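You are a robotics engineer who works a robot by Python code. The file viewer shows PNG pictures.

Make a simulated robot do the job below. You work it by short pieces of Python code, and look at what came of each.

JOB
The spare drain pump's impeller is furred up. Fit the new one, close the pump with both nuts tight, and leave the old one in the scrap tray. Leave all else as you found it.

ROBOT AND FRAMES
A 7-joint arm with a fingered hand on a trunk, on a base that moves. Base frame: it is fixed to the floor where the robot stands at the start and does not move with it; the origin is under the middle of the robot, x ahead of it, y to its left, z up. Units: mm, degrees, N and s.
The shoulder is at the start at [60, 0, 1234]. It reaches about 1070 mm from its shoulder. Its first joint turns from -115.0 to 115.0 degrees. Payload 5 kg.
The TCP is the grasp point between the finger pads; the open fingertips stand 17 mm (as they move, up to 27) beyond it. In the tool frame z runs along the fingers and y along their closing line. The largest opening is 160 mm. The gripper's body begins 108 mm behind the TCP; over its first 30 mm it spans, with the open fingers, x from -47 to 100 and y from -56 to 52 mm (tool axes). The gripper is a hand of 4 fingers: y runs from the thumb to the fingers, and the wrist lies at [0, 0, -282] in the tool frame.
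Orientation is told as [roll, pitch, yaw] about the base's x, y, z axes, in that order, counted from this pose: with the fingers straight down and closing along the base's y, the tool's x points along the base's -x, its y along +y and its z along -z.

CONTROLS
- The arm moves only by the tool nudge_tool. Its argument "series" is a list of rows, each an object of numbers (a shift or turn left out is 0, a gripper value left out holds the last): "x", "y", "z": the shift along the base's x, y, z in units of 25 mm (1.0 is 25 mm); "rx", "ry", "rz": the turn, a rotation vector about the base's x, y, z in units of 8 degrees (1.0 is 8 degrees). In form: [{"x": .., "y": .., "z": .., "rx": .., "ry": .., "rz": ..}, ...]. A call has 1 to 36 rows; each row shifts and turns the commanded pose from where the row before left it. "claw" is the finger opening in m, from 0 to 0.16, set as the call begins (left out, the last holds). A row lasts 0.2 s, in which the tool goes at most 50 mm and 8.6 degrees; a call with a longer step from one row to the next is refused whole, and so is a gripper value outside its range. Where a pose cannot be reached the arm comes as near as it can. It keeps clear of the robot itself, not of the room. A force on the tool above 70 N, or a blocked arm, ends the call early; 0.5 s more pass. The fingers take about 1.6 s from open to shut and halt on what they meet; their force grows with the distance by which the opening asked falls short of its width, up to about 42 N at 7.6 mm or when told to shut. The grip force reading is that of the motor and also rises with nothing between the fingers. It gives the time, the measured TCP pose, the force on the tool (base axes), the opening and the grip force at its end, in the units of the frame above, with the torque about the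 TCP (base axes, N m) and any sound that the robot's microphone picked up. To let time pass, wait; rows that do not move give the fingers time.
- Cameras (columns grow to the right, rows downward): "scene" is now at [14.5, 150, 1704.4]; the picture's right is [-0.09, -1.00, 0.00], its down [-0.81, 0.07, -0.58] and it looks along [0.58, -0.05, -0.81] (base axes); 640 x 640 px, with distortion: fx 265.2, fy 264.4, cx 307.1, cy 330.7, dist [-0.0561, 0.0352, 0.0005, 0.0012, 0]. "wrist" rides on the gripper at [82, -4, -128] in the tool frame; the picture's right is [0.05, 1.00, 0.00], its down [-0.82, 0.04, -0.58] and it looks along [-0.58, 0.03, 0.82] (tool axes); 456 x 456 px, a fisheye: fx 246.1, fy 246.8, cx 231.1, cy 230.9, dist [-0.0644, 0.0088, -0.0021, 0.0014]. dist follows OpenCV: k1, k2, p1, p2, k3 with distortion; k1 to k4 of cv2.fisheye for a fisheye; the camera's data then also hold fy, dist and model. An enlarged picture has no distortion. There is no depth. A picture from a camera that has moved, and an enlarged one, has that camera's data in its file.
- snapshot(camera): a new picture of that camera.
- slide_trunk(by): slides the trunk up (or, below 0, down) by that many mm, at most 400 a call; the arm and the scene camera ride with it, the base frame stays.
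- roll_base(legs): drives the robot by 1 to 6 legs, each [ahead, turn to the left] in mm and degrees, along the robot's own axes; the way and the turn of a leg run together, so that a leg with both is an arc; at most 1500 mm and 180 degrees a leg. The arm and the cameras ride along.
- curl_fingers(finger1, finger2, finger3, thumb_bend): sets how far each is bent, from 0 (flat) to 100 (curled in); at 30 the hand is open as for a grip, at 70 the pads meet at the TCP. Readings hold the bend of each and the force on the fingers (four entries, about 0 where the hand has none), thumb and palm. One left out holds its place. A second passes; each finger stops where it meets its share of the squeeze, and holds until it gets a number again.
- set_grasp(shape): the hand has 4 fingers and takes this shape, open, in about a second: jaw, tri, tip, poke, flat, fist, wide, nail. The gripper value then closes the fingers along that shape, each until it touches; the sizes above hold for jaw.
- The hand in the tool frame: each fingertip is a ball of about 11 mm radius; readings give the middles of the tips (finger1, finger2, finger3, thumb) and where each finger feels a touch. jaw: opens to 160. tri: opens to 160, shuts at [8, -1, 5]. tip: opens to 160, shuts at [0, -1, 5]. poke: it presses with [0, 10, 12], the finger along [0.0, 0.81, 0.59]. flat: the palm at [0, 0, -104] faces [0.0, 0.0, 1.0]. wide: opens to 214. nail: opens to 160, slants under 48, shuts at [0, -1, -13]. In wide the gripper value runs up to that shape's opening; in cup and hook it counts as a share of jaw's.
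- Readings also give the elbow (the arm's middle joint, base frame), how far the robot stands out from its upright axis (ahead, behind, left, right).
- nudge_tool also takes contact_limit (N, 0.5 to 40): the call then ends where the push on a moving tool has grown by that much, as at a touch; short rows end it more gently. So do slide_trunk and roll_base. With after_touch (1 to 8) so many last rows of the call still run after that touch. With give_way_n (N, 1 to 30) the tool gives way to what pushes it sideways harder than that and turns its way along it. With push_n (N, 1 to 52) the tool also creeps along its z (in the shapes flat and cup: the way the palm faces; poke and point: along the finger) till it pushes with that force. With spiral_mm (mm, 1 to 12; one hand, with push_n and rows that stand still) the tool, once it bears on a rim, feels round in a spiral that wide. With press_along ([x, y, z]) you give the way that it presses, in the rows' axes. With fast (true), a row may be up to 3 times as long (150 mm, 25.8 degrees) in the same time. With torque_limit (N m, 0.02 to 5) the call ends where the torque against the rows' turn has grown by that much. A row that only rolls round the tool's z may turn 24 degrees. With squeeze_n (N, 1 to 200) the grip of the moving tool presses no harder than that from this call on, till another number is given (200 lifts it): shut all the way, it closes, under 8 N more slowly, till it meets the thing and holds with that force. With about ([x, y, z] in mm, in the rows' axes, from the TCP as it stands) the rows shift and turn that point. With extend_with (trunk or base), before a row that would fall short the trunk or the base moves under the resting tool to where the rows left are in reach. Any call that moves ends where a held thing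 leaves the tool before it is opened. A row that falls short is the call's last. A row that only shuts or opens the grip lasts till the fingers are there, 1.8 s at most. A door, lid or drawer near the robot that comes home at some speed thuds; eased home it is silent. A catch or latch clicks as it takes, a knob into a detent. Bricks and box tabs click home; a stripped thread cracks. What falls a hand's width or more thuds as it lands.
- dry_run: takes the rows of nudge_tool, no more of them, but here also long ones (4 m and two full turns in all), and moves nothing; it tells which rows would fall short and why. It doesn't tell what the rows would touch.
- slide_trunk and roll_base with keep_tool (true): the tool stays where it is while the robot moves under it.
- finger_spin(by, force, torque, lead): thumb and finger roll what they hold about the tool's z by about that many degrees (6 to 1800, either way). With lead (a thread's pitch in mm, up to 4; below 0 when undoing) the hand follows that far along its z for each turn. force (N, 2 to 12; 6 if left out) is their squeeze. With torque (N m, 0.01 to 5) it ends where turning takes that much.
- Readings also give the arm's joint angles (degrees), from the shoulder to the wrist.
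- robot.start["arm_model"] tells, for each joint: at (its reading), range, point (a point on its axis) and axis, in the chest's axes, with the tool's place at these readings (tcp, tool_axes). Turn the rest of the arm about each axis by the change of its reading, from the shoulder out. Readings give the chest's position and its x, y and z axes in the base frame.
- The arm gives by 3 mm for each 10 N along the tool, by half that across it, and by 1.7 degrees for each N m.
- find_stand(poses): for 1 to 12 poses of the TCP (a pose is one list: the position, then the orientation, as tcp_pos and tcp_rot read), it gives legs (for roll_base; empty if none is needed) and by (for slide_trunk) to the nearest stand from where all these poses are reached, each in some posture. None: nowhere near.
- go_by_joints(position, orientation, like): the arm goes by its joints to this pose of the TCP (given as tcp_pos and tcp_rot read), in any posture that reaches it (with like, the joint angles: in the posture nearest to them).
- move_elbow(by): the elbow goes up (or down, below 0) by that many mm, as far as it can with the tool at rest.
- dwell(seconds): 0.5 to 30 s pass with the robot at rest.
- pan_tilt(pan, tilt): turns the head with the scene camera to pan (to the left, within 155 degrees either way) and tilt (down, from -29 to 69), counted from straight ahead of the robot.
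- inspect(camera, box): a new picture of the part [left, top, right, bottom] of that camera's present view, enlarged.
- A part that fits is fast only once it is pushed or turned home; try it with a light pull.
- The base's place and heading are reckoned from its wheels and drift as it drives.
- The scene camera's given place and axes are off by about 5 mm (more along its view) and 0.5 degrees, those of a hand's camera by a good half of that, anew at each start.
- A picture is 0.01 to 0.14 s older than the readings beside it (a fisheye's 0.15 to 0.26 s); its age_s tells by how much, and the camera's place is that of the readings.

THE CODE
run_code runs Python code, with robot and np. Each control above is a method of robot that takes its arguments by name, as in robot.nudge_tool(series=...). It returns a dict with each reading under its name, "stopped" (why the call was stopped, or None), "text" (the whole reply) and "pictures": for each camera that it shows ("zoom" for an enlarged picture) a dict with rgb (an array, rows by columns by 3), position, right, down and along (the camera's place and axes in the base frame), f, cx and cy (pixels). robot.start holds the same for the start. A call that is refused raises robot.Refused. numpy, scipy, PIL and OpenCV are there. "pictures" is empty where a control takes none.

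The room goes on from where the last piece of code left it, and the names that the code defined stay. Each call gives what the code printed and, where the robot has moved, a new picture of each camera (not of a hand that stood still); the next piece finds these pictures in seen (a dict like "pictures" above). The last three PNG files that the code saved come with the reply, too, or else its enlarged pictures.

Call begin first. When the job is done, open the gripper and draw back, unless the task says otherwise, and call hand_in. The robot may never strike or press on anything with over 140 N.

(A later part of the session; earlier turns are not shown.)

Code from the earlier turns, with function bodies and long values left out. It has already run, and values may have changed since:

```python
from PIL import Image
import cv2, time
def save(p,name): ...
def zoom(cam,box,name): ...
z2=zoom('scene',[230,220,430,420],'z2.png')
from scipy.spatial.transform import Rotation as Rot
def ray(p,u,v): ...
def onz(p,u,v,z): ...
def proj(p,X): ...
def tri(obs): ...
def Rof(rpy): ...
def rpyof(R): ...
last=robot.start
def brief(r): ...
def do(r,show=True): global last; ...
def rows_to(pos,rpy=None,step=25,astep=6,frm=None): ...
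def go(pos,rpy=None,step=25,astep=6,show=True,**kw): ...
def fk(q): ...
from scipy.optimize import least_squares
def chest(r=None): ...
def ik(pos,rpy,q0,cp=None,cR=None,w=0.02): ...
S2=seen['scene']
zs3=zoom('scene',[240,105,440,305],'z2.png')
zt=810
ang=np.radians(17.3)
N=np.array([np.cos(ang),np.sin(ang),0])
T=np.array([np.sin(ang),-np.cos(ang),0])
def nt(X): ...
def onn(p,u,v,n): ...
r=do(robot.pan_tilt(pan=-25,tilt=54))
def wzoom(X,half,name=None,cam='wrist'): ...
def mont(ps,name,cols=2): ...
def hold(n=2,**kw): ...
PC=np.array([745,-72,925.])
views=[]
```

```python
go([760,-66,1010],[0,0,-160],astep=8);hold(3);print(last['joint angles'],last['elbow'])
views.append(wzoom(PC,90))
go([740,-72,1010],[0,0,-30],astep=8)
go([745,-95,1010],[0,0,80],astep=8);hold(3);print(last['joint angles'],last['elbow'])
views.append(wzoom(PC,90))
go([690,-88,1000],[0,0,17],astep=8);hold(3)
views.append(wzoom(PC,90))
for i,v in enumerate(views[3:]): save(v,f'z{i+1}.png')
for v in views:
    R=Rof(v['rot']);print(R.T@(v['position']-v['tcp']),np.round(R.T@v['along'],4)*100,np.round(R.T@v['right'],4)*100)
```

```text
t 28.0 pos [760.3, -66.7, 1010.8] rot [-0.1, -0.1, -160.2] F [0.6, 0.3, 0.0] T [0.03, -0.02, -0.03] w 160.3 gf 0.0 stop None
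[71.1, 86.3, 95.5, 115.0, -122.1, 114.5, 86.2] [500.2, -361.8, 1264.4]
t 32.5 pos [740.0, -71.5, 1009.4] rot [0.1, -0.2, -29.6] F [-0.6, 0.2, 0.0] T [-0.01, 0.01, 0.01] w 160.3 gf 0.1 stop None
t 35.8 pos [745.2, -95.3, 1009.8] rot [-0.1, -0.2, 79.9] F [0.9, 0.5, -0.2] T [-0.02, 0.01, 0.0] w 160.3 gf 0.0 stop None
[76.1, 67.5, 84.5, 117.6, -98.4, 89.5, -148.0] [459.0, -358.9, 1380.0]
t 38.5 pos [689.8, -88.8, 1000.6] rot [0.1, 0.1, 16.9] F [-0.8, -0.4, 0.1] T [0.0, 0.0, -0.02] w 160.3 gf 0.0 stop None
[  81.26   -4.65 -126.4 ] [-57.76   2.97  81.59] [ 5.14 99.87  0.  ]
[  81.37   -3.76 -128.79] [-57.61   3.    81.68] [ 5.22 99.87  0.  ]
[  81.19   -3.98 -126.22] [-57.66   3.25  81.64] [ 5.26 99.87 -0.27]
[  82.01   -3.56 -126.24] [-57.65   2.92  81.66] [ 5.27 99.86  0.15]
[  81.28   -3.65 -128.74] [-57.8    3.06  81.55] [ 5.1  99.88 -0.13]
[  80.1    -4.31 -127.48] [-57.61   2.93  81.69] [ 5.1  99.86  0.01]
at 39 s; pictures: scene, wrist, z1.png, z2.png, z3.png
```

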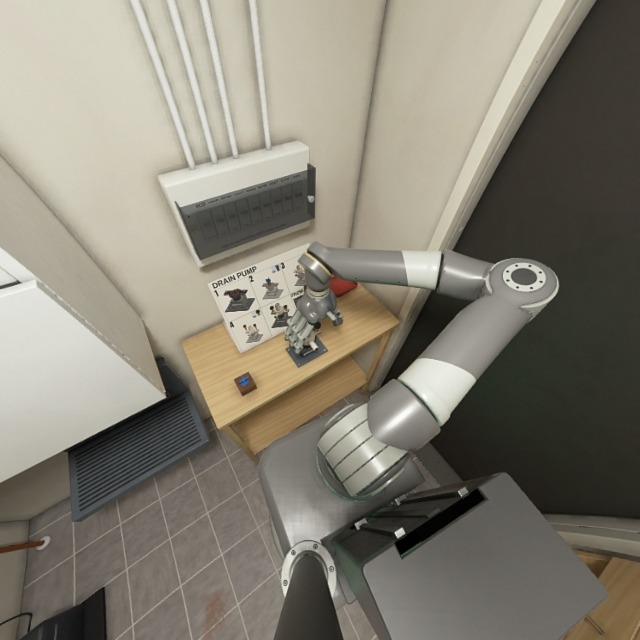

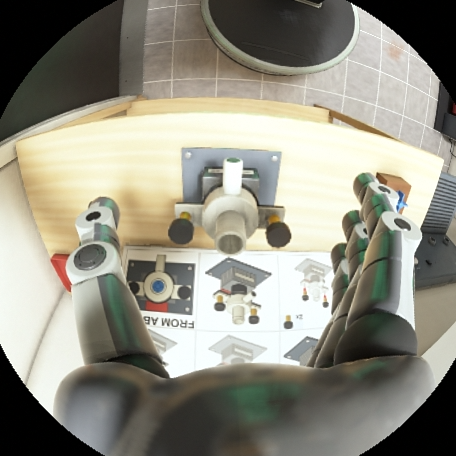

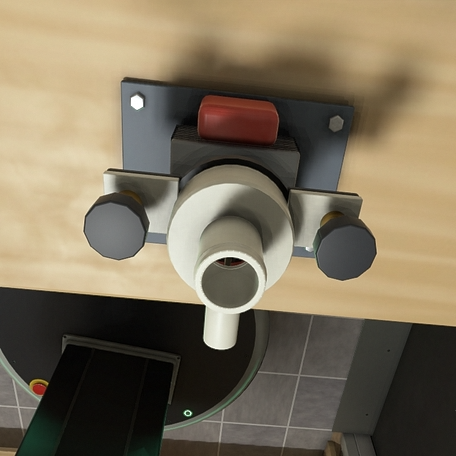

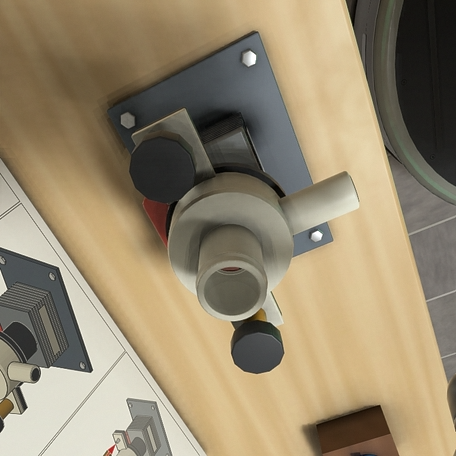

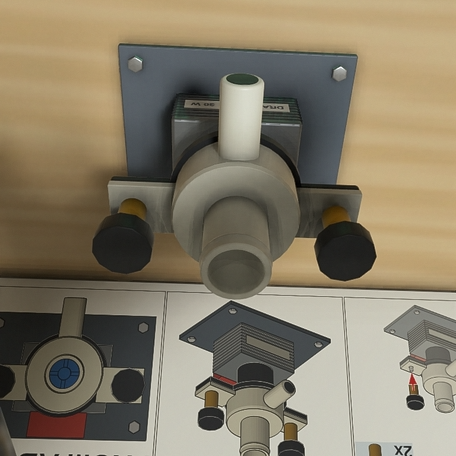

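```python
picks=[
dict(I=(238,288),L=(345,279),R=(126,270),bFR=(140,104),bFL=(339,116),pFR=(125,85),pFL=(357,98),eRF=(113,208),eLF=(361,220)),
dict(I=(243,285),L=(332,175),R=(199,340),bFL=(250,46),bBL=(356,132),bFR=(147,211),pFL=(247,20),pBL=(377,127),pFR=(130,213),eLF=(314,111),eRF=(175,303)),
dict(I=(243,281),L=(240,133),R=(277,341),bFL=(164,82),bBL=(299,57),bBR=(320,246),pFL=(145,67),pBL=(314,35),pBR=(333,253),eLF=(207,90),eLB=(268,80)),
dict(I=(230,286),L=(114,231),R=(346,253),bBL=(137,102),bBR=(336,124),pBL=(121,81),pBR=(353,109),eLB=(104,173),eRB=(362,197)),
dict(I=(232,293),R=(161,171),L=(257,353),bFR=(249,58),bBR=(127,121),bFL=(317,236),pFR=(258,32),pBR=(107,111),pFL=(332,241),eRF=(184,109),eRB=(131,137)),
dict(I=(235,274),R=(122,250),L=(346,257),bFR=(134,65),bFL=(339,73),pFR=(119,45),pFL=(357,56),eRF=(108,180),eLF=(360,189))]
def camR(p):
    M=np.stack([p['right'],p['down'],p['along']],1);u,s,vt=np.linalg.svd(M);return u@vt
Mt0=np.mean([Rof(v['rot']).T@(v['position']-v['tcp']) for v in views],0)
MR0=Rot.from_matrix([Rof(v['rot']).T@camR(v) for v in views]).mean().as_matrix()
def BA(views,picks):
    names=sorted({k for p in picks for k in p})
    X0=np.array([tri([(v,*p[n]) for v,p in zip(views,picks) if n in p])[0] for n in names])
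    nv=len(views)
    def unpack(x):
        return x[:3],x[3:6],x[6:6+6*nv].reshape(nv,6),x[6+6*nv:].reshape(-1,3)
    def res(x):
        dt,dr,dv,X=unpack(x);out=[dt/3,dr/0.3]
        Mt=Mt0+dt;MR=MR0@Rot.from_rotvec(np.radians(dr)).as_matrix()
        for v,p,d in zip(views,picks,dv):
            Rt=Rot.from_rotvec(np.radians(d[3:])).as_matrix()@Rof(v['rot']);t=v['tcp']+d[:3]
            out+= [d[:3]/0.6,d[3:]/0.15]
            out+= [(t+Rt@Mt0-v['position'])/0.8,np.degrees(Rot.from_matrix(Rt@MR0@camR(v).T).as_rotvec())/0.15]
            C=t+Rt@Mt;Rc=Rt@MR
            for n,uv in p.items():
                c=Rc.T@(X[names.index(n)]-C)
                out.append((np.array([v['f']*c[0]/c[2]+v['cx'],v['f']*c[1]/c[2]+v['cy']])-uv)/0.7)
        return np.concatenate(out)
    s=least_squares(res,np.r_[np.zeros(6+6*nv),X0.ravel()],loss='soft_l1')
    dt,dr,dv,X=unpack(s.x);cov=np.linalg.inv(s.jac.T@s.jac)
    print('rms',np.sqrt(np.mean(s.fun**2)),'dt',dt,'dr',dr,'sd',np.sqrt(np.diag(cov))[:6]);print(dv)
    return Mt0+dt,MR0@Rot.from_rotvec(np.radians(dr)).as_matrix(),dict(zip(names,X)),dv
Mt,MR,PT,dv=BA(views,picks)
print(Mt0,Mt)
for n,X in PT.items(): print(n,X,nt(X))
print(np.linalg.norm(PT['L']-PT['R']),(PT['L']+PT['R'])/2)
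```

```text
rms 0.6048609501962804 dt [ 3.87 -2.03 -0.01] dr [ 0.02  0.13 -0.  ] sd [2.25 0.7  3.   0.21 0.18 0.25]
[[ 0.14 -0.17 -0.66  0.01 -0.05  0.03]
 [-0.06  0.07  0.89  0.01  0.04  0.01]
 [ 0.02 -0.35 -0.02 -0.01 -0.03  0.03]
 [ 0.46  0.36 -1.05  0.06  0.01 -0.02]
 [-0.24 -0.32  0.42 -0.02  0.05 -0.03]
 [ 0.34  0.31  0.24  0.01  0.01 -0.01]]
[  81.2    -3.98 -127.31] [  85.07   -6.02 -127.32]
I [745.5  -69.99 948.24] [690.97 288.52 948.24]
L [737.73 -17.44 922.04] [699.17 236.03 922.04]
R [ 768.86 -117.1   922.74] [699.26 340.44 922.74]
bBL [765.89  -0.6  803.94] [731.07 228.33 803.94]
bBR [ 801.87 -115.01  805.65] [731.4  348.27 805.65]
bFL [689.3  -24.46 804.96] [650.84 228.34 804.96]
bFR [ 725.1  -139.34  806.18] [650.86 348.67 806.18]
eLB [747.1   -2.44 884.89] [712.58 224.5  884.89]
eLF [720.59 -10.7  883.51] [684.81 224.5  883.51]
eRB [ 785.98 -123.67  885.46] [713.65 351.81 885.46]
eRF [ 759.09 -132.73  883.74] [685.28 352.46 883.74]
pBL [772.41  11.36 800.85] [740.84 218.85 800.85]
pBR [ 813.07 -121.26  801.54] [740.22 357.56 801.54]
pFL [677.74 -18.18 802.03] [641.67 218.89 802.03]
pFR [ 718.92 -150.84  801.77] [641.54 357.8  801.77]
104.41219885911153 [753.3  -67.27 922.39]
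at 39 s; pictures: none, as the robot has not moved
```

```python
go([700,-88,1040],[0,0,17])
r=do(robot.set_grasp(shape='tip'));print(r['fingertips'],r['bend'])
r=hold(8,claw=0.045);brief(r);print(r['fingertips'],r['bend'])
pt1=r['pictures']['wrist']
zt1=wzoom(np.array(last['tcp_pos']),90,'z1.png')
zt2=wzoom(np.array(last['tcp_pos'])+[0,0,50],45,'z2.png',cam='scene')
```

```text
t 40.0 pos [700.7, -86.7, 1039.2] rot [0.2, 0.1, 17.0] F [-0.7, 0.0, 0.4] T [0.01, 0.02, 0.03] w 160.3 gf 0.0 stop None
t 40.9 pos [700.7, -86.9, 1038.9] rot [0.2, 0.1, 17.0] F [0.3, -0.1, 0.1] T [0.0, 0.02, -0.01] w 160.3 gf 0.1 stop None
[[30.4, 122.4, -11.8], [0.0, 90.3, 5.6], [-29.9, 121.9, -13.7], [0.1, -92.7, 4.2]] [3.0, 30.0, 4.0, 27.0]
t 45.0 pos [700.7, -86.9, 1038.9] rot [0.2, 0.1, 17.0] F [-0.1, 0.2, 0.3] T [0.0, -0.03, 0.0] w 45.7 gf 0.1 stop None
[[30.0, 119.0, -8.9], [-0.3, 32.8, 5.6], [-30.2, 121.1, -11.6], [0.2, -35.7, 4.4]] [6.0, 59.0, 3.0, 59.0]
Traceback (most recent call last):
  File "code14", line 5, in <module>
    pt1=r['pictures']['wrist']
        ~~~~~~~~~~~~~^^^^^^^^^
KeyError: 'wrist'
at 45 s; pictures: scene, wrist
```

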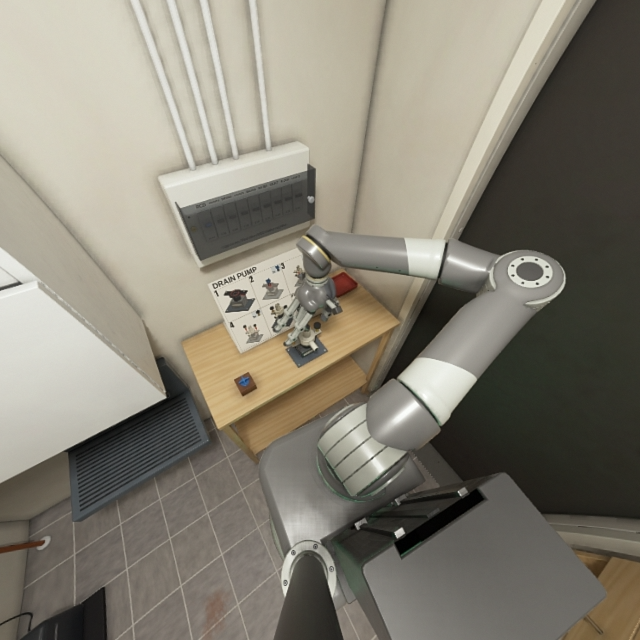

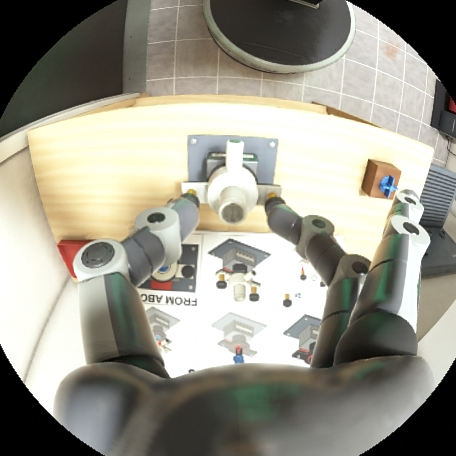

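```python
zt1=wzoom(np.array(last['tcp_pos']),90)
hold(5,claw=0.12)
nv=[]
for pos,rp in (([735,-75,1040],[25,0,17]),([725,-75,1040],[-25,0,17]),([715,-80,1020],[0,-28,17]),([745,-70,1030],[0,22,17])):
    go(pos,rp);hold(3)
    nv.append(wzoom(PC+[0,0,-30],80))
go([700,-88,1040],[0,0,17])
def cal(p):
    q=dict(p);Rt=Rof(p['rot']);t=p['tcp']
    Rc0=camR(p);Rt2=Rc0@MR0.T;t2=p['position']-Rt2@Mt0
    Rm=Rot.from_matrix([Rt,Rt2]).mean().as_matrix();tm=0.64*t+0.36*t2
    Rc=Rm@MR;q['position']=tm+Rm@Mt;q['right'],q['down'],q['along']=Rc[:,0],Rc[:,1],Rc[:,2]
    return q
def mark(p,pts,s=1,col=(255,0,255),lab=True):
    im=cv2.resize(p['rgb'],None,fx=s,fy=s,interpolation=cv2.INTER_CUBIC).copy()
    for n,X in pts.items():
        u,v=(proj(p,X)+0.5)*s-0.5
        if abs(u)<5000 and abs(v)<5000:
            cv2.circle(im,(int(u*16),int(v*16)),24,col,-1,cv2.LINE_AA,4)
    return im
mont(nv[:2],'z1.png');mont(nv[2:],'z2.png')
for v in nv: print({n:proj(cal(v),X).round(0).tolist() for n,X in PT.items()})
save(zt1,'z3.png')
```

```text
t 52.4 pos [734.8, -74.7, 1041.2] rot [24.8, 0.1, 16.8] F [-0.5, -0.2, -0.1] T [-0.04, -0.02, 0.01] w 115.5 gf 0.0 stop None
t 55.4 pos [725.8, -74.3, 1038.8] rot [-25.0, -0.2, 17.0] F [-0.4, 0.0, 0.3] T [0.0, -0.01, 0.04] w 115.6 gf 0.0 stop None
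t 58.0 pos [715.4, -80.0, 1019.6] rot [-0.1, -28.0, 17.2] F [0.0, -0.5, 0.9] T [-0.03, -0.01, 0.01] w 115.6 gf 0.1 stop None
t 60.8 pos [744.7, -68.0, 1030.4] rot [0.3, 22.4, 17.2] F [0.0, 0.8, -0.2] T [-0.04, 0.05, 0.01] w 115.6 gf 0.0 stop None
t 62.9 pos [699.1, -88.8, 1039.5] rot [0.0, -0.3, 17.1] F [-0.2, 0.0, 0.5] T [0.0, -0.07, 0.01] w 115.6 gf 0.0 stop None
{'I': [310.0, 330.0], 'L': [391.0, 311.0], 'R': [185.0, 340.0], 'bBL': [332.0, 291.0], 'bBR': [159.0, 313.0], 'bFL': [329.0, 172.0], 'bFR': [127.0, 178.0], 'eLB': [381.0, 307.0], 'eLF': [382.0, 260.0], 'eRB': [158.0, 339.0], 'eRF': [144.0, 285.0], 'pBL': [342.0, 301.0], 'pBR': [146.0, 325.0], 'pFL': [341.0, 156.0], 'pFR': [105.0, 159.0]}
{'I': [161.0, 324.0], 'L': [288.0, 344.0], 'R': [77.0, 295.0], 'bBL': [309.0, 312.0], 'bBR': [133.0, 276.0], 'bFL': [351.0, 182.0], 'bFR': [146.0, 154.0], 'eLB': [313.0, 342.0], 'eLF': [330.0, 290.0], 'eRB': [84.0, 291.0], 'eRF': [88.0, 242.0], 'pBL': [320.0, 327.0], 'pBR': [122.0, 283.0], 'pFL': [376.0, 166.0], 'pFR': [136.0, 135.0]}
{'I': [232.0, 380.0], 'L': [340.0, 355.0], 'R': [124.0, 345.0], 'bBL': [324.0, 254.0], 'bBR': [140.0, 246.0], 'bFL': [360.0, 112.0], 'bFR': [121.0, 98.0], 'eLB': [349.0, 322.0], 'eLF': [364.0, 277.0], 'eRB': [115.0, 312.0], 'eRF': [105.0, 263.0], 'pBL': [334.0, 265.0], 'pBR': [128.0, 253.0], 'pFL': [384.0, 89.0], 'pFR': [101.0, 69.0]}
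{'I': [241.0, 272.0], 'L': [361.0, 288.0], 'R': [117.0, 279.0], 'bBL': [330.0, 310.0], 'bBR': [139.0, 303.0], 'bFL': [341.0, 179.0], 'bFR': [139.0, 170.0], 'eLB': [366.0, 304.0], 'eLF': [371.0, 248.0], 'eRB': [108.0, 296.0], 'eRF': [107.0, 238.0], 'pBL': [343.0, 325.0], 'pBR': [126.0, 315.0], 'pFL': [356.0, 165.0], 'pFR': [125.0, 153.0]}
at 63 s; pictures: scene, wrist, z1.png, z2.png, z3.png
```

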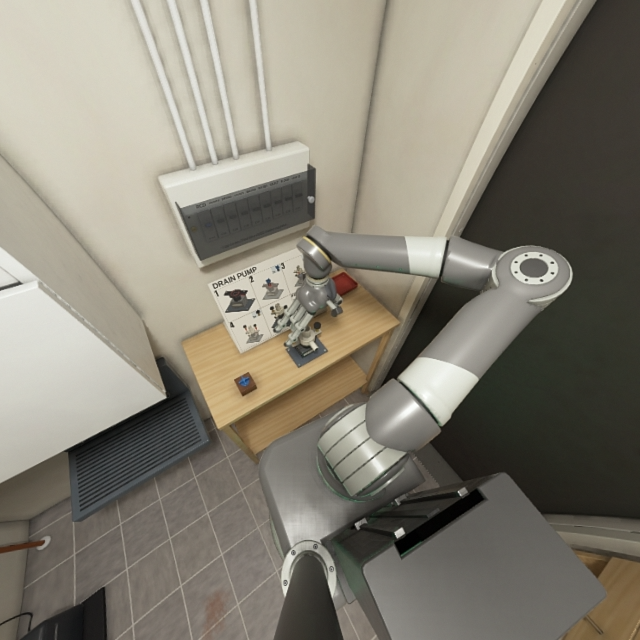

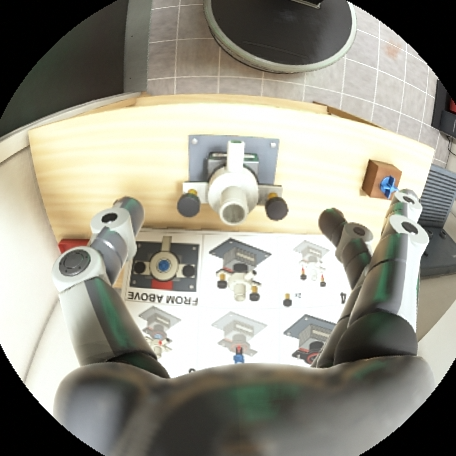

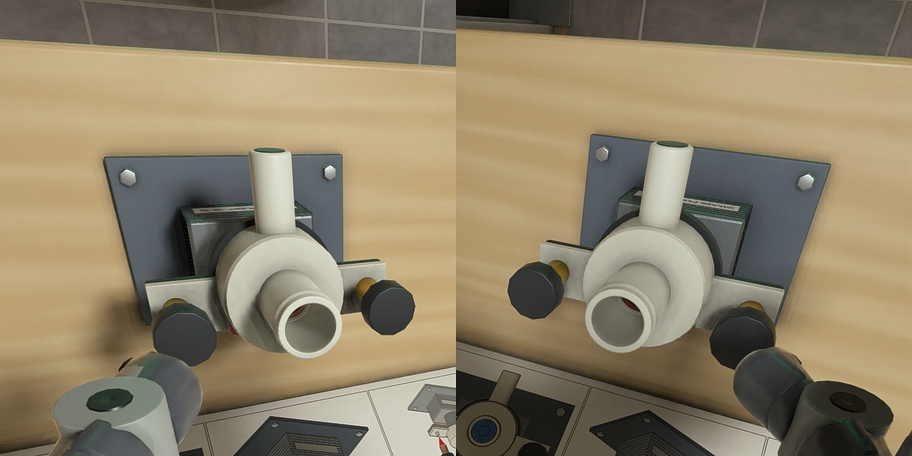

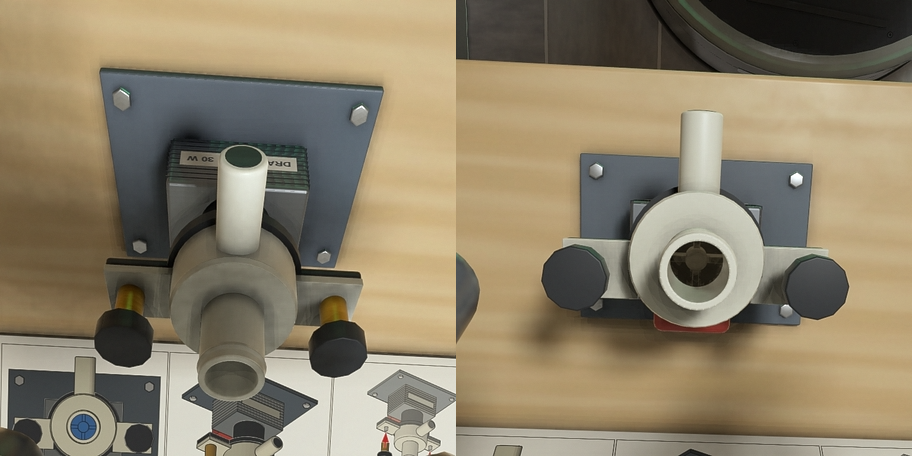

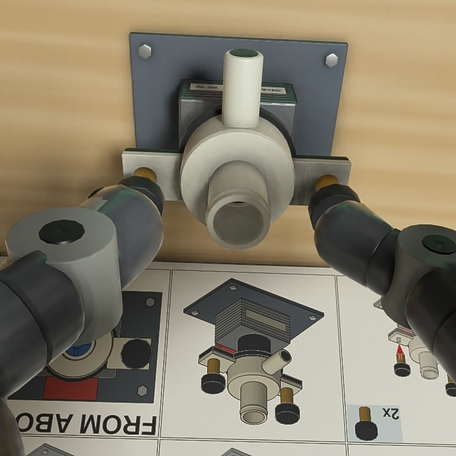

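```python
picks+=[
dict(I=(309,330),L=(389,310),R=(184,340),bFL=(329,173),bFR=(127,178),eLF=(383,262),eRF=(145,286),pFL=(341,155),pFR=(104,157)),
dict(I=(160,323),L=(286,342),R=(76,293),bFL=(351,182),bFR=(146,154),eLF=(328,291),eRF=(85,243),pFL=(374,165),pFR=(135,135)),
dict(I=(232,378),L=(338,355),R=(123,345),bBL=(324,257),bBR=(139,247),bFL=(359,116),bFR=(121,99),eLF=(362,277),eRF=(105,264),pFL=(384,89),pFR=(100,70)),
dict(I=(242,272),L=(360,289),R=(118,279),bFL=(340,179),bFR=(140,171),pFL=(357,164),pFR=(125,153),eLF=(371,249),eRF=(107,239),pBL=(344,325),pBR=(125,316))]
views+=nv
Mt0=np.mean([Rof(v['rot']).T@(v['position']-v['tcp']) for v in views],0)
MR0=Rot.from_matrix([Rof(v['rot']).T@camR(v) for v in views]).mean().as_matrix()
Mt,MR,PT,dv=BA(views,picks)
print(Mt0,Mt)
for n,X in PT.items(): print(n,X,nt(X))
print(np.linalg.norm(PT['L']-PT['R']),(PT['L']+PT['R'])/2)
def circ(c,r,n=72,R=np.eye(3)):
    a=np.linspace(0,2*np.pi,n+1);return np.array(c)+(R@np.stack([r*np.cos(a),r*np.sin(a),0*a])).T
def draw(p,curves,s=2,col=(255,0,255),im=None):
    if im is None: im=cv2.resize(p['rgb'],None,fx=s,fy=s,interpolation=cv2.INTER_CUBIC).copy()
    for c in curves:
        uv=(np.atleast_2d(proj(p,c))+0.5)*s-0.5
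        cv2.polylines(im,[(uv*16).astype(np.int32)],False,col,1,cv2.LINE_AA,4)
    return im
cur=[circ(PT['L'],14),circ(PT['R'],14),circ(PT['L']-[0,0,14],14),circ(PT['R']-[0,0,14],14),circ(PT['I'],14),circ(np.r_[PT['L'][:2],PT['eLF'][2]],6),circ(np.r_[PT['R'][:2],PT['eLF'][2]],6)]
Image.fromarray(draw(cal(views[8]),cur)).save('z1.png')
tips=[np.array(zt1['tcp'])+Rof(zt1['rot'])@np.array(x) for x in ([-0.3,32.8,5.6],[0.2,-35.7,4.4])]
c=cal(zt1)
def ball(p,X,r):
    d=X-p['position'];d/=np.linalg.norm(d);a=np.cross(d,[0,0,1.]);a/=np.linalg.norm(a);return circ(X,r,R=np.stack([a,np.cross(d,a),d],1))
Image.fromarray(draw(c,[ball(c,t,11) for t in tips])).save('z2.png')
```

```text
rms 0.7189184847102641 dt [ 3.61 -2.09  0.35] dr [-0.01  0.2  -0.06] sd [1.23 0.47 1.56 0.13 0.11 0.14]
[[ 0.16 -0.2  -0.68  0.01 -0.08  0.02]
 [-0.04  0.08  0.9   0.    0.   -0.01]
 [ 0.11 -0.34 -0.03 -0.04 -0.02  0.02]
 [ 0.64  0.3  -1.02  0.08  0.04 -0.01]
 [-0.19 -0.4   0.29 -0.    0.02 -0.03]
 [ 0.49  0.27  0.11  0.02 -0.01 -0.04]
 [-0.16  0.06  0.03 -0.09 -0.08  0.02]
 [-0.02  0.01  0.64  0.03  0.04  0.01]
 [ 0.11  0.42  0.28 -0.02  0.19 -0.01]
 [-0.15 -0.21 -0.37  0.08  0.03 -0.02]]
[  81.07   -4.19 -127.32] [  84.69   -6.28 -126.97]
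I [745.54 -70.05 948.26] [690.98 288.59 948.26]
L [737.81 -17.8  922.12] [699.14 236.4  922.12]
R [ 768.88 -117.    922.94] [699.31 340.35 922.94]
bBL [765.82  -0.72 806.19] [730.96 228.42 806.19]
bBR [ 801.88 -114.89  806.7 ] [731.44 348.15 806.7 ]
bFL [689.62 -24.73 806.2 ] [651.07 228.69 806.2 ]
bFR [ 725.48 -139.05  806.29] [651.31 348.5  806.29]
eLB [747.11  -2.7  885.5 ] [712.51 224.75 885.5 ]
eLF [720.92 -10.96 884.17] [685.04 224.85 884.17]
eRB [ 786.02 -123.5   885.9 ] [713.73 351.66 885.9 ]
eRF [ 759.46 -132.29  884.49] [685.77 352.15 884.49]
pBL [772.25  11.19 802.44] [740.64 218.96 802.44]
pBR [ 813.09 -121.1   802.58] [740.29 357.41 802.58]
pFL [677.75 -18.41 802.54] [641.62 219.12 802.54]
pFR [ 719.11 -150.7   802.6 ] [641.76 357.73 802.6 ]
103.95054037563139 [753.35 -67.4  922.53]
at 63 s; pictures: z1.png, z2.png
```

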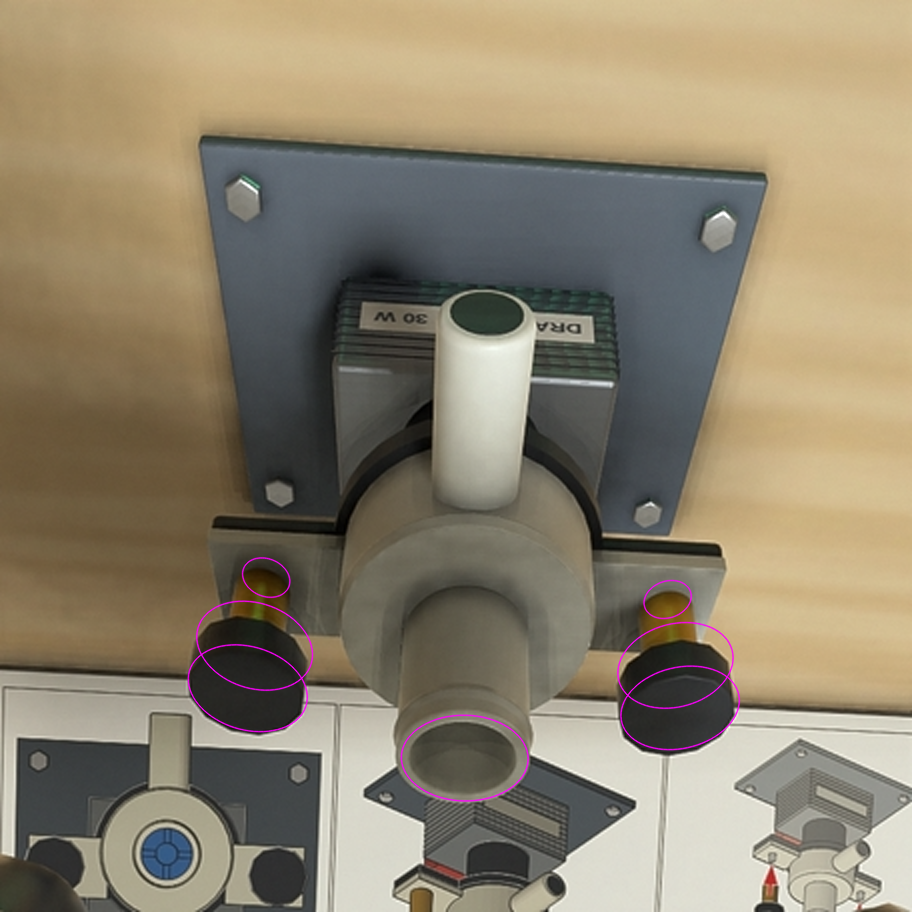

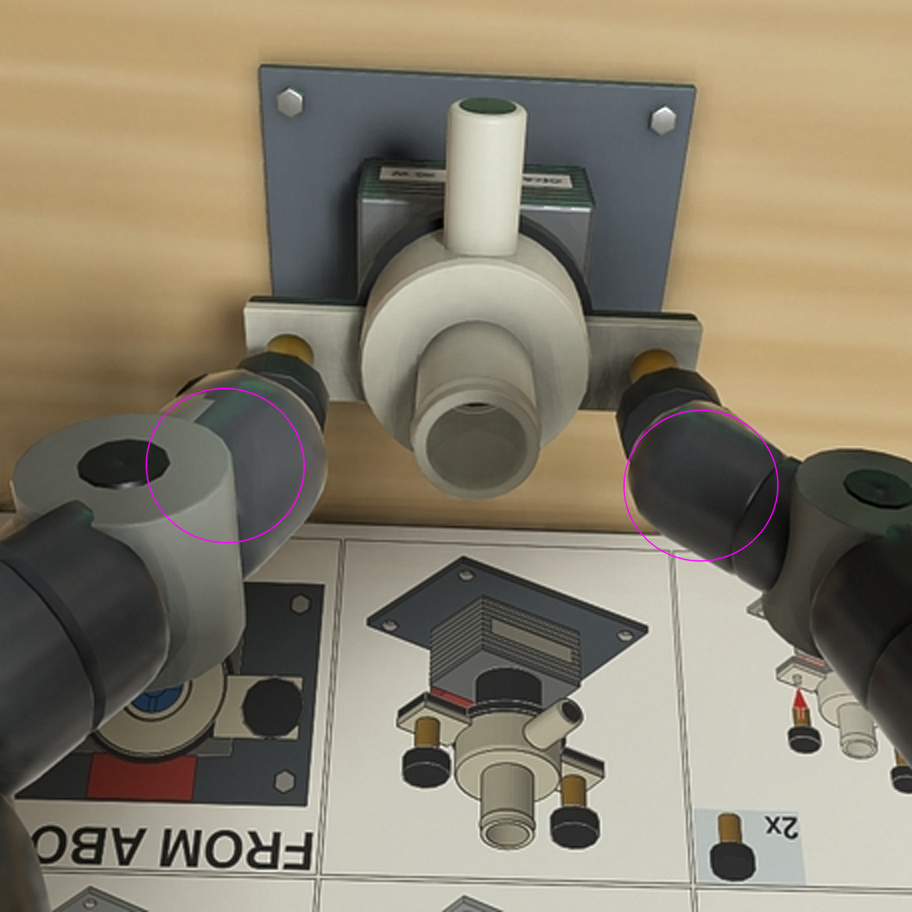

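```python
def vcal(i):
    v=views[i];d=dv[i];q=dict(v)
    Rt=Rot.from_rotvec(np.radians(d[3:])).as_matrix()@Rof(v['rot']);t=v['tcp']+d[:3]
    Rc=Rt@MR;q['position']=t+Rt@Mt;q['right'],q['down'],q['along']=Rc[:,0],Rc[:,1],Rc[:,2];return q
def crop(p,X,half,s):
    u,v=proj(p,X);x0,y0=int(u-half),int(v-half)
    im=cv2.copyMakeBorder(p['rgb'],200,200,200,200,cv2.BORDER_CONSTANT)[y0+200:y0+200+2*half,x0+200:x0+200+2*half]
    q=dict(p);q['rgb']=cv2.resize(im,None,fx=s,fy=s,interpolation=cv2.INTER_CUBIC)
    q['f']=p['f']*s;q['cx']=(p['cx']-x0+0.5)*s-0.5;q['cy']=(p['cy']-y0+0.5)*s-0.5
    return q
def gam(im,g=0.6): return (255*(im/255.)**g).astype(np.uint8)
ims=[]
for n in 'LR':
  for i in (0,2,3,4,8):
    q=crop(vcal(i),PT[n]-[0,0,12],55,3);q['rgb']=gam(q['rgb'])
    c=PT[n]
    ims.append(draw(q,[circ(c,13),circ(c-[0,0,13],14),circ(np.r_[c[:2],885],7)],s=1))
mont(ims,'z1.png',5)
```

```text
at 63 s; pictures: z1.png
```

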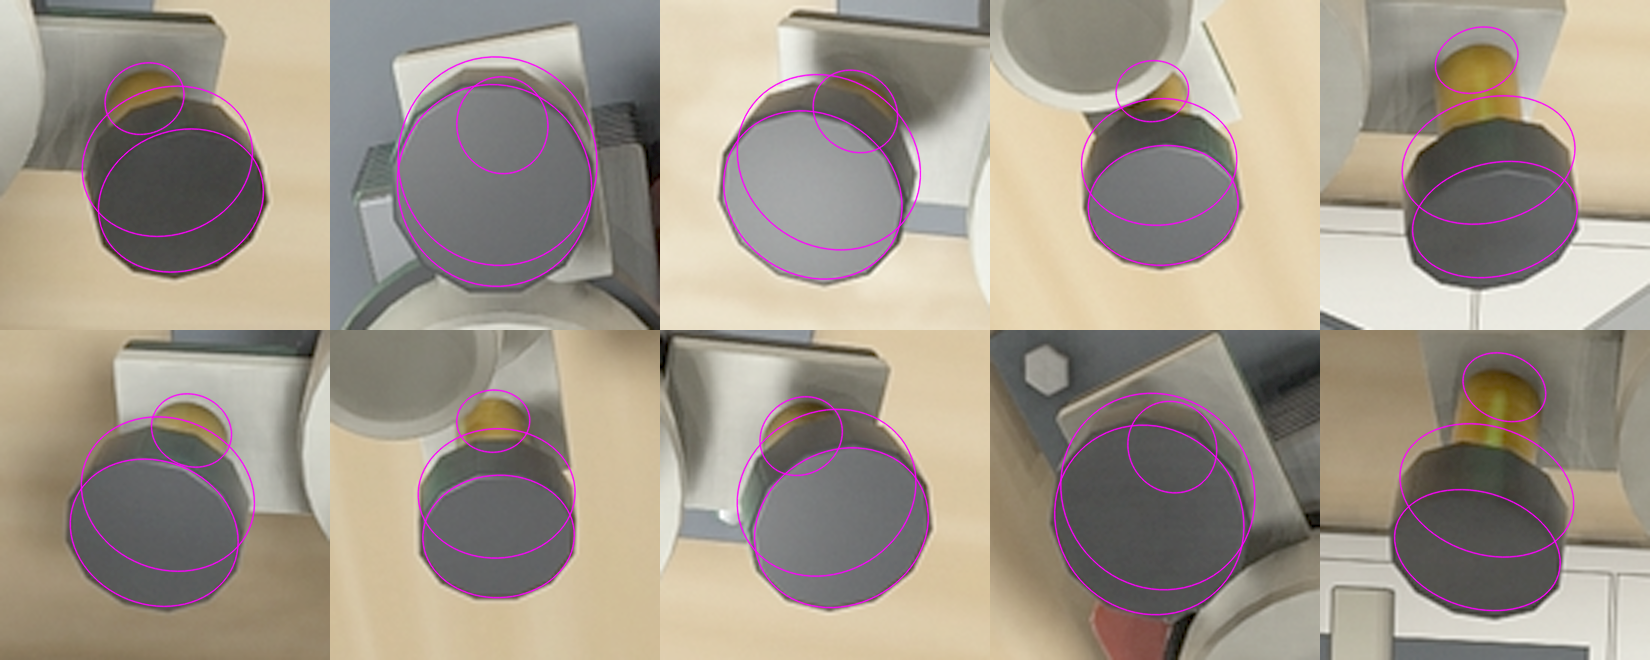

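```python
NL=np.array([PT['L'][0],PT['L'][1],923.5]);NR=np.array([PT['R'][0],PT['R'][1],923.5])
def settle(pos,rpy,tol=0.6,n=2,**kw):
    for i in range(n):
        hold(2)
        e=np.array(pos)-np.array(last['tcp_pos'])
        ea=np.degrees(Rot.from_matrix(Rof(rpy)@Rof(last['tcp_rot']).T).magnitude())
        if np.linalg.norm(e)<tol and ea<0.4: break
        go(pos,rpy,show=False,**kw)
    hold(2);brief(last)
def totool(X,r=None):
    r=r or last
    return Rof(r['tcp_rot']).T@(np.array(X)-np.array(r['tcp_pos']))
def nutcurves(top): return [circ(top,12.8),circ(top-[0,0,11],13.8),circ(top-[0,0,36],7)]
yL=-90
go([NL[0],NL[1],1000],[0,0,yL],astep=8,claw=0.05)
go([NL[0],NL[1],955],[0,0,yL],step=12)
settle([NL[0],NL[1],955],[0,0,yL])
p=cal(wzoom(NL,60));Image.fromarray(draw(p,nutcurves(NL)+[circ(PT['I'],14)])).save('z1.png')
print(last['fingertips'],last['joint angles'])
```

```text
t 66.0 pos [739.5, -17.1, 1000.9] rot [-0.3, 0.1, -89.9] F [-0.6, -0.6, -0.3] T [-0.03, 0.0, 0.01] w 49.5 gf 0.1 stop None
t 67.2 pos [737.1, -17.4, 954.9] rot [0.0, -0.1, -90.0] F [0.8, -0.1, 0.1] T [0.0, -0.06, 0.02] w 49.5 gf 0.0 stop None
t 69.7 pos [738.1, -17.7, 955.3] rot [0.1, -0.1, -90.0] F [0.3, 0.1, 1.2] T [0.01, 0.0, -0.01] w 49.5 gf 0.0 stop None
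[[30.7, 124.6, -14.0], [0.5, 35.0, 5.7], [-29.3, 124.8, -15.2], [0.1, -37.3, 4.3]] [67.1, 80.3, 84.8, 120.1, -113.6, 96.6, 32.8]
at 70 s; pictures: scene, wrist, z1.png
```

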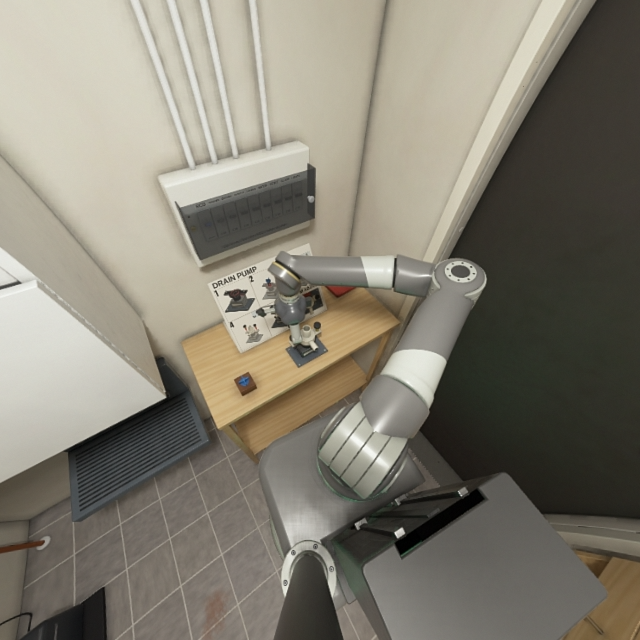

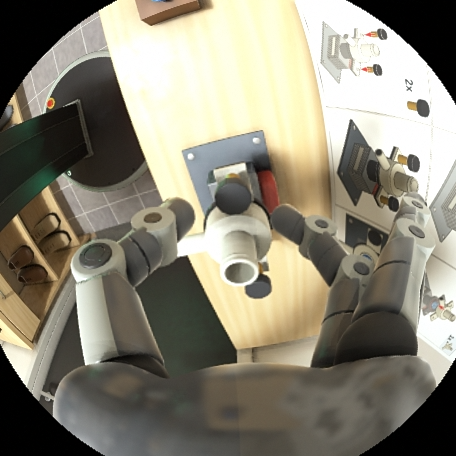

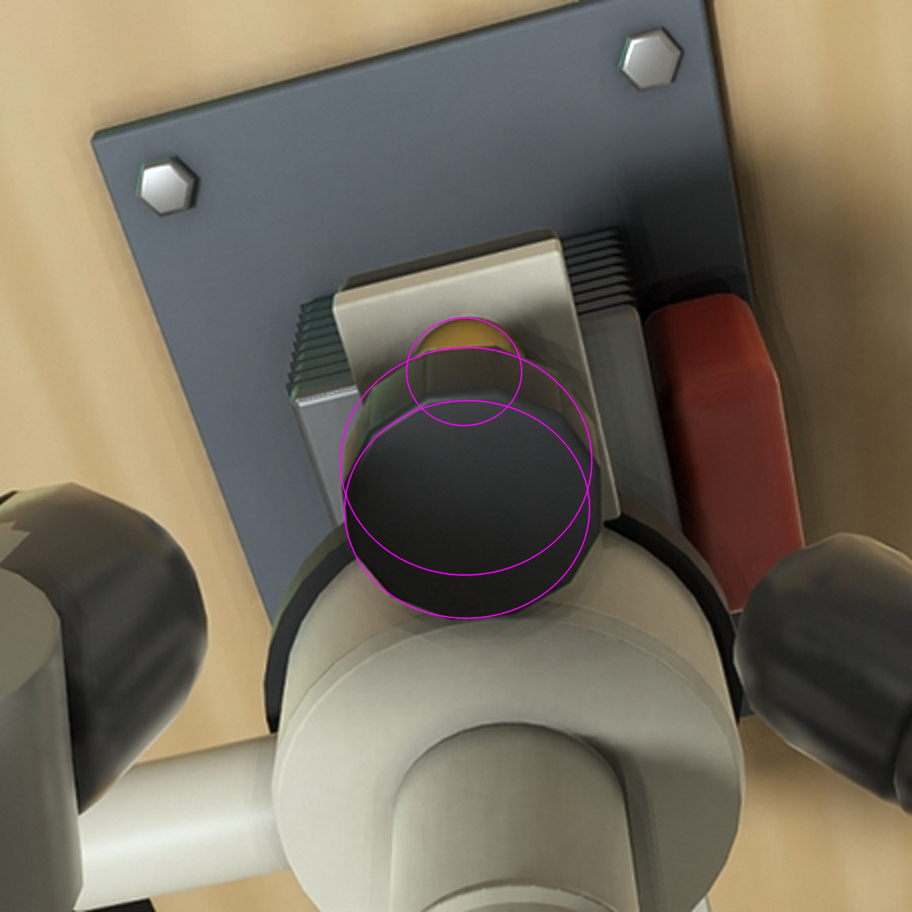

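```python
hold(6,claw=0.002)
r=do(robot.nudge_tool(series=[dict(z=-1/25)]*24,contact_limit=2));print(r['fingertips'])
hold(3);brief(last)
go([NL[0],NL[1],952],[0,0,yL],step=10)
hold(5,claw=0.046)
```

```text
t 76.6 pos [738.6, -17.6, 943.7] rot [0.1, -0.1, -90.0] F [0.6, -0.2, 0.6] T [0.01, -0.01, 0.01] w 0.2 gf 42.1 stop stopped in row 14: the force on the tool changed by as much as was asked; the commanded pose now lies on the row's line, as far along as the tool got
[[30.2, 95.1, 5.2], [-0.6, 5.9, 5.6], [-30.3, 95.3, 3.9], [-1.1, -8.4, 3.1]]
t 77.2 pos [738.6, -17.6, 943.7] rot [0.1, -0.1, -90.0] F [0.0, -0.3, 0.3] T [0.01, 0.03, 0.02] w 0.2 gf 42.1 stop None
t 77.9 pos [736.8, -18.4, 951.6] rot [0.1, -0.1, -90.0] F [0.1, 0.3, 0.6] T [-0.02, 0.01, -0.01] w 0.2 gf 42.0 stop None
at 80 s; pictures: scene, wrist
```

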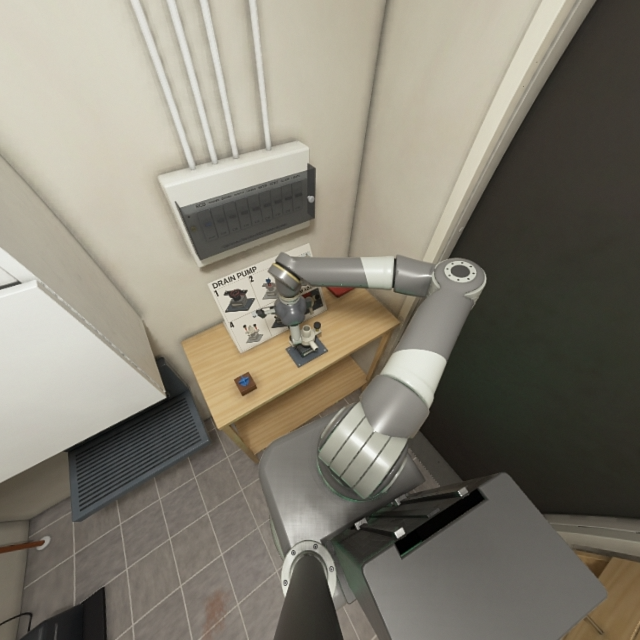

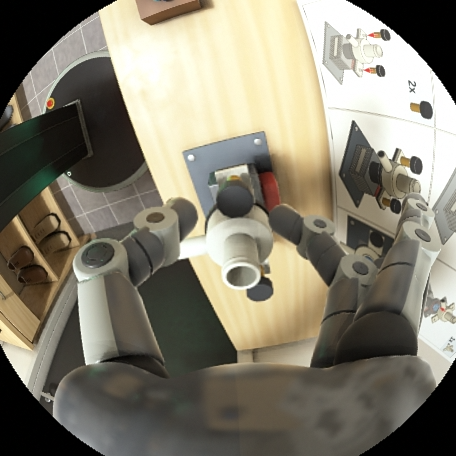

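```python
hold(6,claw=0.004);print(last['fingertips'])
go([NL[0],NL[1],946],[0,0,yL],step=5)
for i in range(9):
    r=do(robot.nudge_tool(series=[dict(z=-1/25),{},{},{}]));print(r['finger forces'])
    if r['contact_force'][2]>4: break
print(r['text'])
go([NL[0],NL[1],952],[0,0,yL],step=10)
hold(5,claw=0.046)
```

```text
[[30.2, 124.2, -14.8], [0.8, 12.2, 5.7], [-29.6, 123.2, -12.4], [-0.7, -14.0, 4.2]]
t 83.8 pos [737.3, -17.2, 945.8] rot [-0.3, 0.6, -89.9] F [-0.2, 0.1, 0.2] T [-0.01, -0.06, -0.01] w 3.7 gf 0.0 stop None
t 84.6 pos [738.2, -17.4, 945.7] rot [-0.3, 0.6, -89.9] F [0.7, 0.5, 0.9] T [0.0, 0.02, 0.02] w 3.7 gf 0.0 stop None
[0.0, 0.1, 0.0, 0.1, 0.1, 0.0]
t 85.5 pos [738.0, -18.1, 945.2] rot [-0.3, 0.6, -89.9] F [0.5, 0.7, 0.7] T [-0.03, -0.04, 0.02] w 3.7 gf 0.0 stop None
[0.1, 0.0, 0.1, 0.0, 0.0, 0.0]
t 86.4 pos [738.1, -18.1, 944.8] rot [-0.2, 0.6, -89.9] F [-0.1, -0.3, 1.9] T [-0.03, -0.01, 0.03] w 3.9 gf 0.0 stop None
[0.1, 1.4, 0.0, 0.0, 0.0, 0.0]
t 87.3 pos [737.0, -16.2, 944.7] rot [-0.2, 0.6, -89.9] F [0.2, -0.5, 3.3] T [-0.07, -0.05, 0.01] w 4.5 gf 0.1 stop None
[0.0, 3.2, 0.0, 0.1, 0.0, 0.0]
t 88.2 pos [737.2, -16.2, 944.6] rot [0.0, 0.6, -90.1] F [0.0, 1.0, 5.0] T [-0.05, -0.1, -0.02] w 4.4 gf 0.1 stop None
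[0.0, 5.6, 0.1, 0.0, 0.0, 0.1]
clock: 88.2
tcp_pos: [737.2, -16.2, 944.6]
tcp_rot: [0.0, 0.6, -90.1]
contact_force: [0.0, 1.0, 5.0]
mean force: [0.38, 0.0, 5.0]
wrist_torque: [-0.05, -0.1, -0.02]
grip_width: 4.4
gripper_force: 0.1
shape: tip
bend: [1.0, 69.0, 3.0, 69.0]
finger forces: [0.0, 5.6, 0.1, 0.0, 0.0, 0.1]
fingertips: [[30.2, 124.2, -14.8], [0.8, 12.2, 5.7], [-30.9, 121.7, -13.0], [-0.7, -14.0, 4.2]]
touch: [-, [-5.0, 9.7, 18.9], -, -]
joint angles: [67.0, 81.0, 83.4, 119.8, -113.6, 94.9, 33.2]
elbow: [523.2, -343.6, 1289.3]
joints allow a turn about the tool's z of: [160.0, -210.0]
trunk travel left (down, up): [-845.0, 145.0]
robot x, y, heading: [222.5, -54.6, 9.8]
stands out: [660.0, 302.0, 345.0, 419.0]
chest position: [220.0, -53.8, 1235.0]
chest axes: [[0.985, 0.1727, 0.0002], [-0.1727, 0.985, 0.0], [-0.0002, 0.0, 1.0]]
head pan, tilt: [-25.0, 54.0]
t 88.9 pos [739.2, -18.9, 950.0] rot [-0.3, -0.2, -90.1] F [0.8, -0.5, 0.4] T [-0.04, 0.0, -0.02] w 3.5 gf 0.1 stop None
at 91 s; pictures: scene, wrist
```

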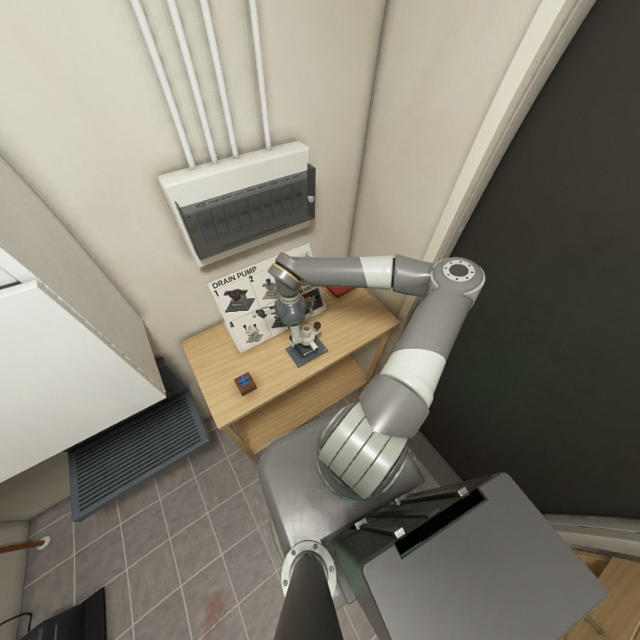

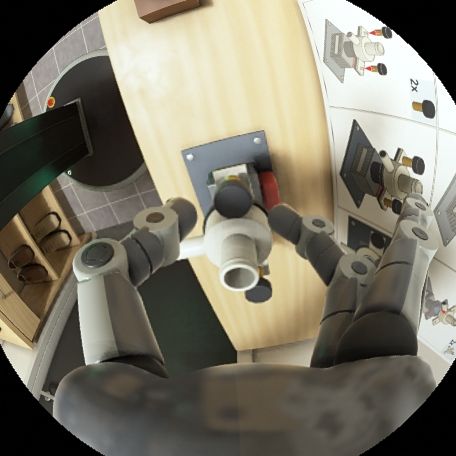

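```python
def mv(d=(0,0,0),rv=(0,0,0),step=10,astep=6,tail=1,show=True,**kw):
    d=np.array(d,float);rv=np.array(rv,float)
    n=int(max(1,np.ceil(np.linalg.norm(d)/step),np.ceil(np.linalg.norm(rv)/astep)))
    row=dict(x=d[0]/25/n,y=d[1]/25/n,z=d[2]/25/n,rx=rv[0]/8/n,ry=rv[1]/8/n,rz=rv[2]/8/n)
    return do(robot.nudge_tool(series=[{k:float(v) for k,v in row.items()}]*n+[{}]*tail,**kw),show)
def pose_est():
    p=robot.snapshot(camera='wrist')['pictures']['wrist']
    Rt2=camR(p)@MR0.T;t2=p['position']-Rt2@Mt0
    Rm=Rot.from_matrix([Rof(last['tcp_rot']),Rt2]).mean().as_matrix()
    return 0.6*np.array(last['tcp_pos'])+0.4*t2,Rm
def fine(pos,rpy,gain=1.0,**kw):
    t,R=pose_est()
    return mv(gain*(np.array(pos)-t),gain*np.degrees(Rot.from_matrix(Rof(rpy)@R.T).as_rotvec()),**kw)
fine([NL[0],NL[1],925],[0,0,yL],step=6,contact_limit=4)
print(pose_est()[0])
p=cal(wzoom(NL,70));Image.fromarray(draw(p,nutcurves(NL))).save('z1.png')
ps=wzoom(NL,28,'z2.png',cam='scene')
```

```text
t 92.3 pos [737.0, -17.8, 925.2] rot [0.2, 0.1, -90.0] F [0.2, -0.5, -0.2] T [-0.02, -0.01, 0.01] w 45.0 gf 0.0 stop None
[736.86 -17.57 925.36]
at 92 s; pictures: scene, wrist, z1.png, z2.png
```

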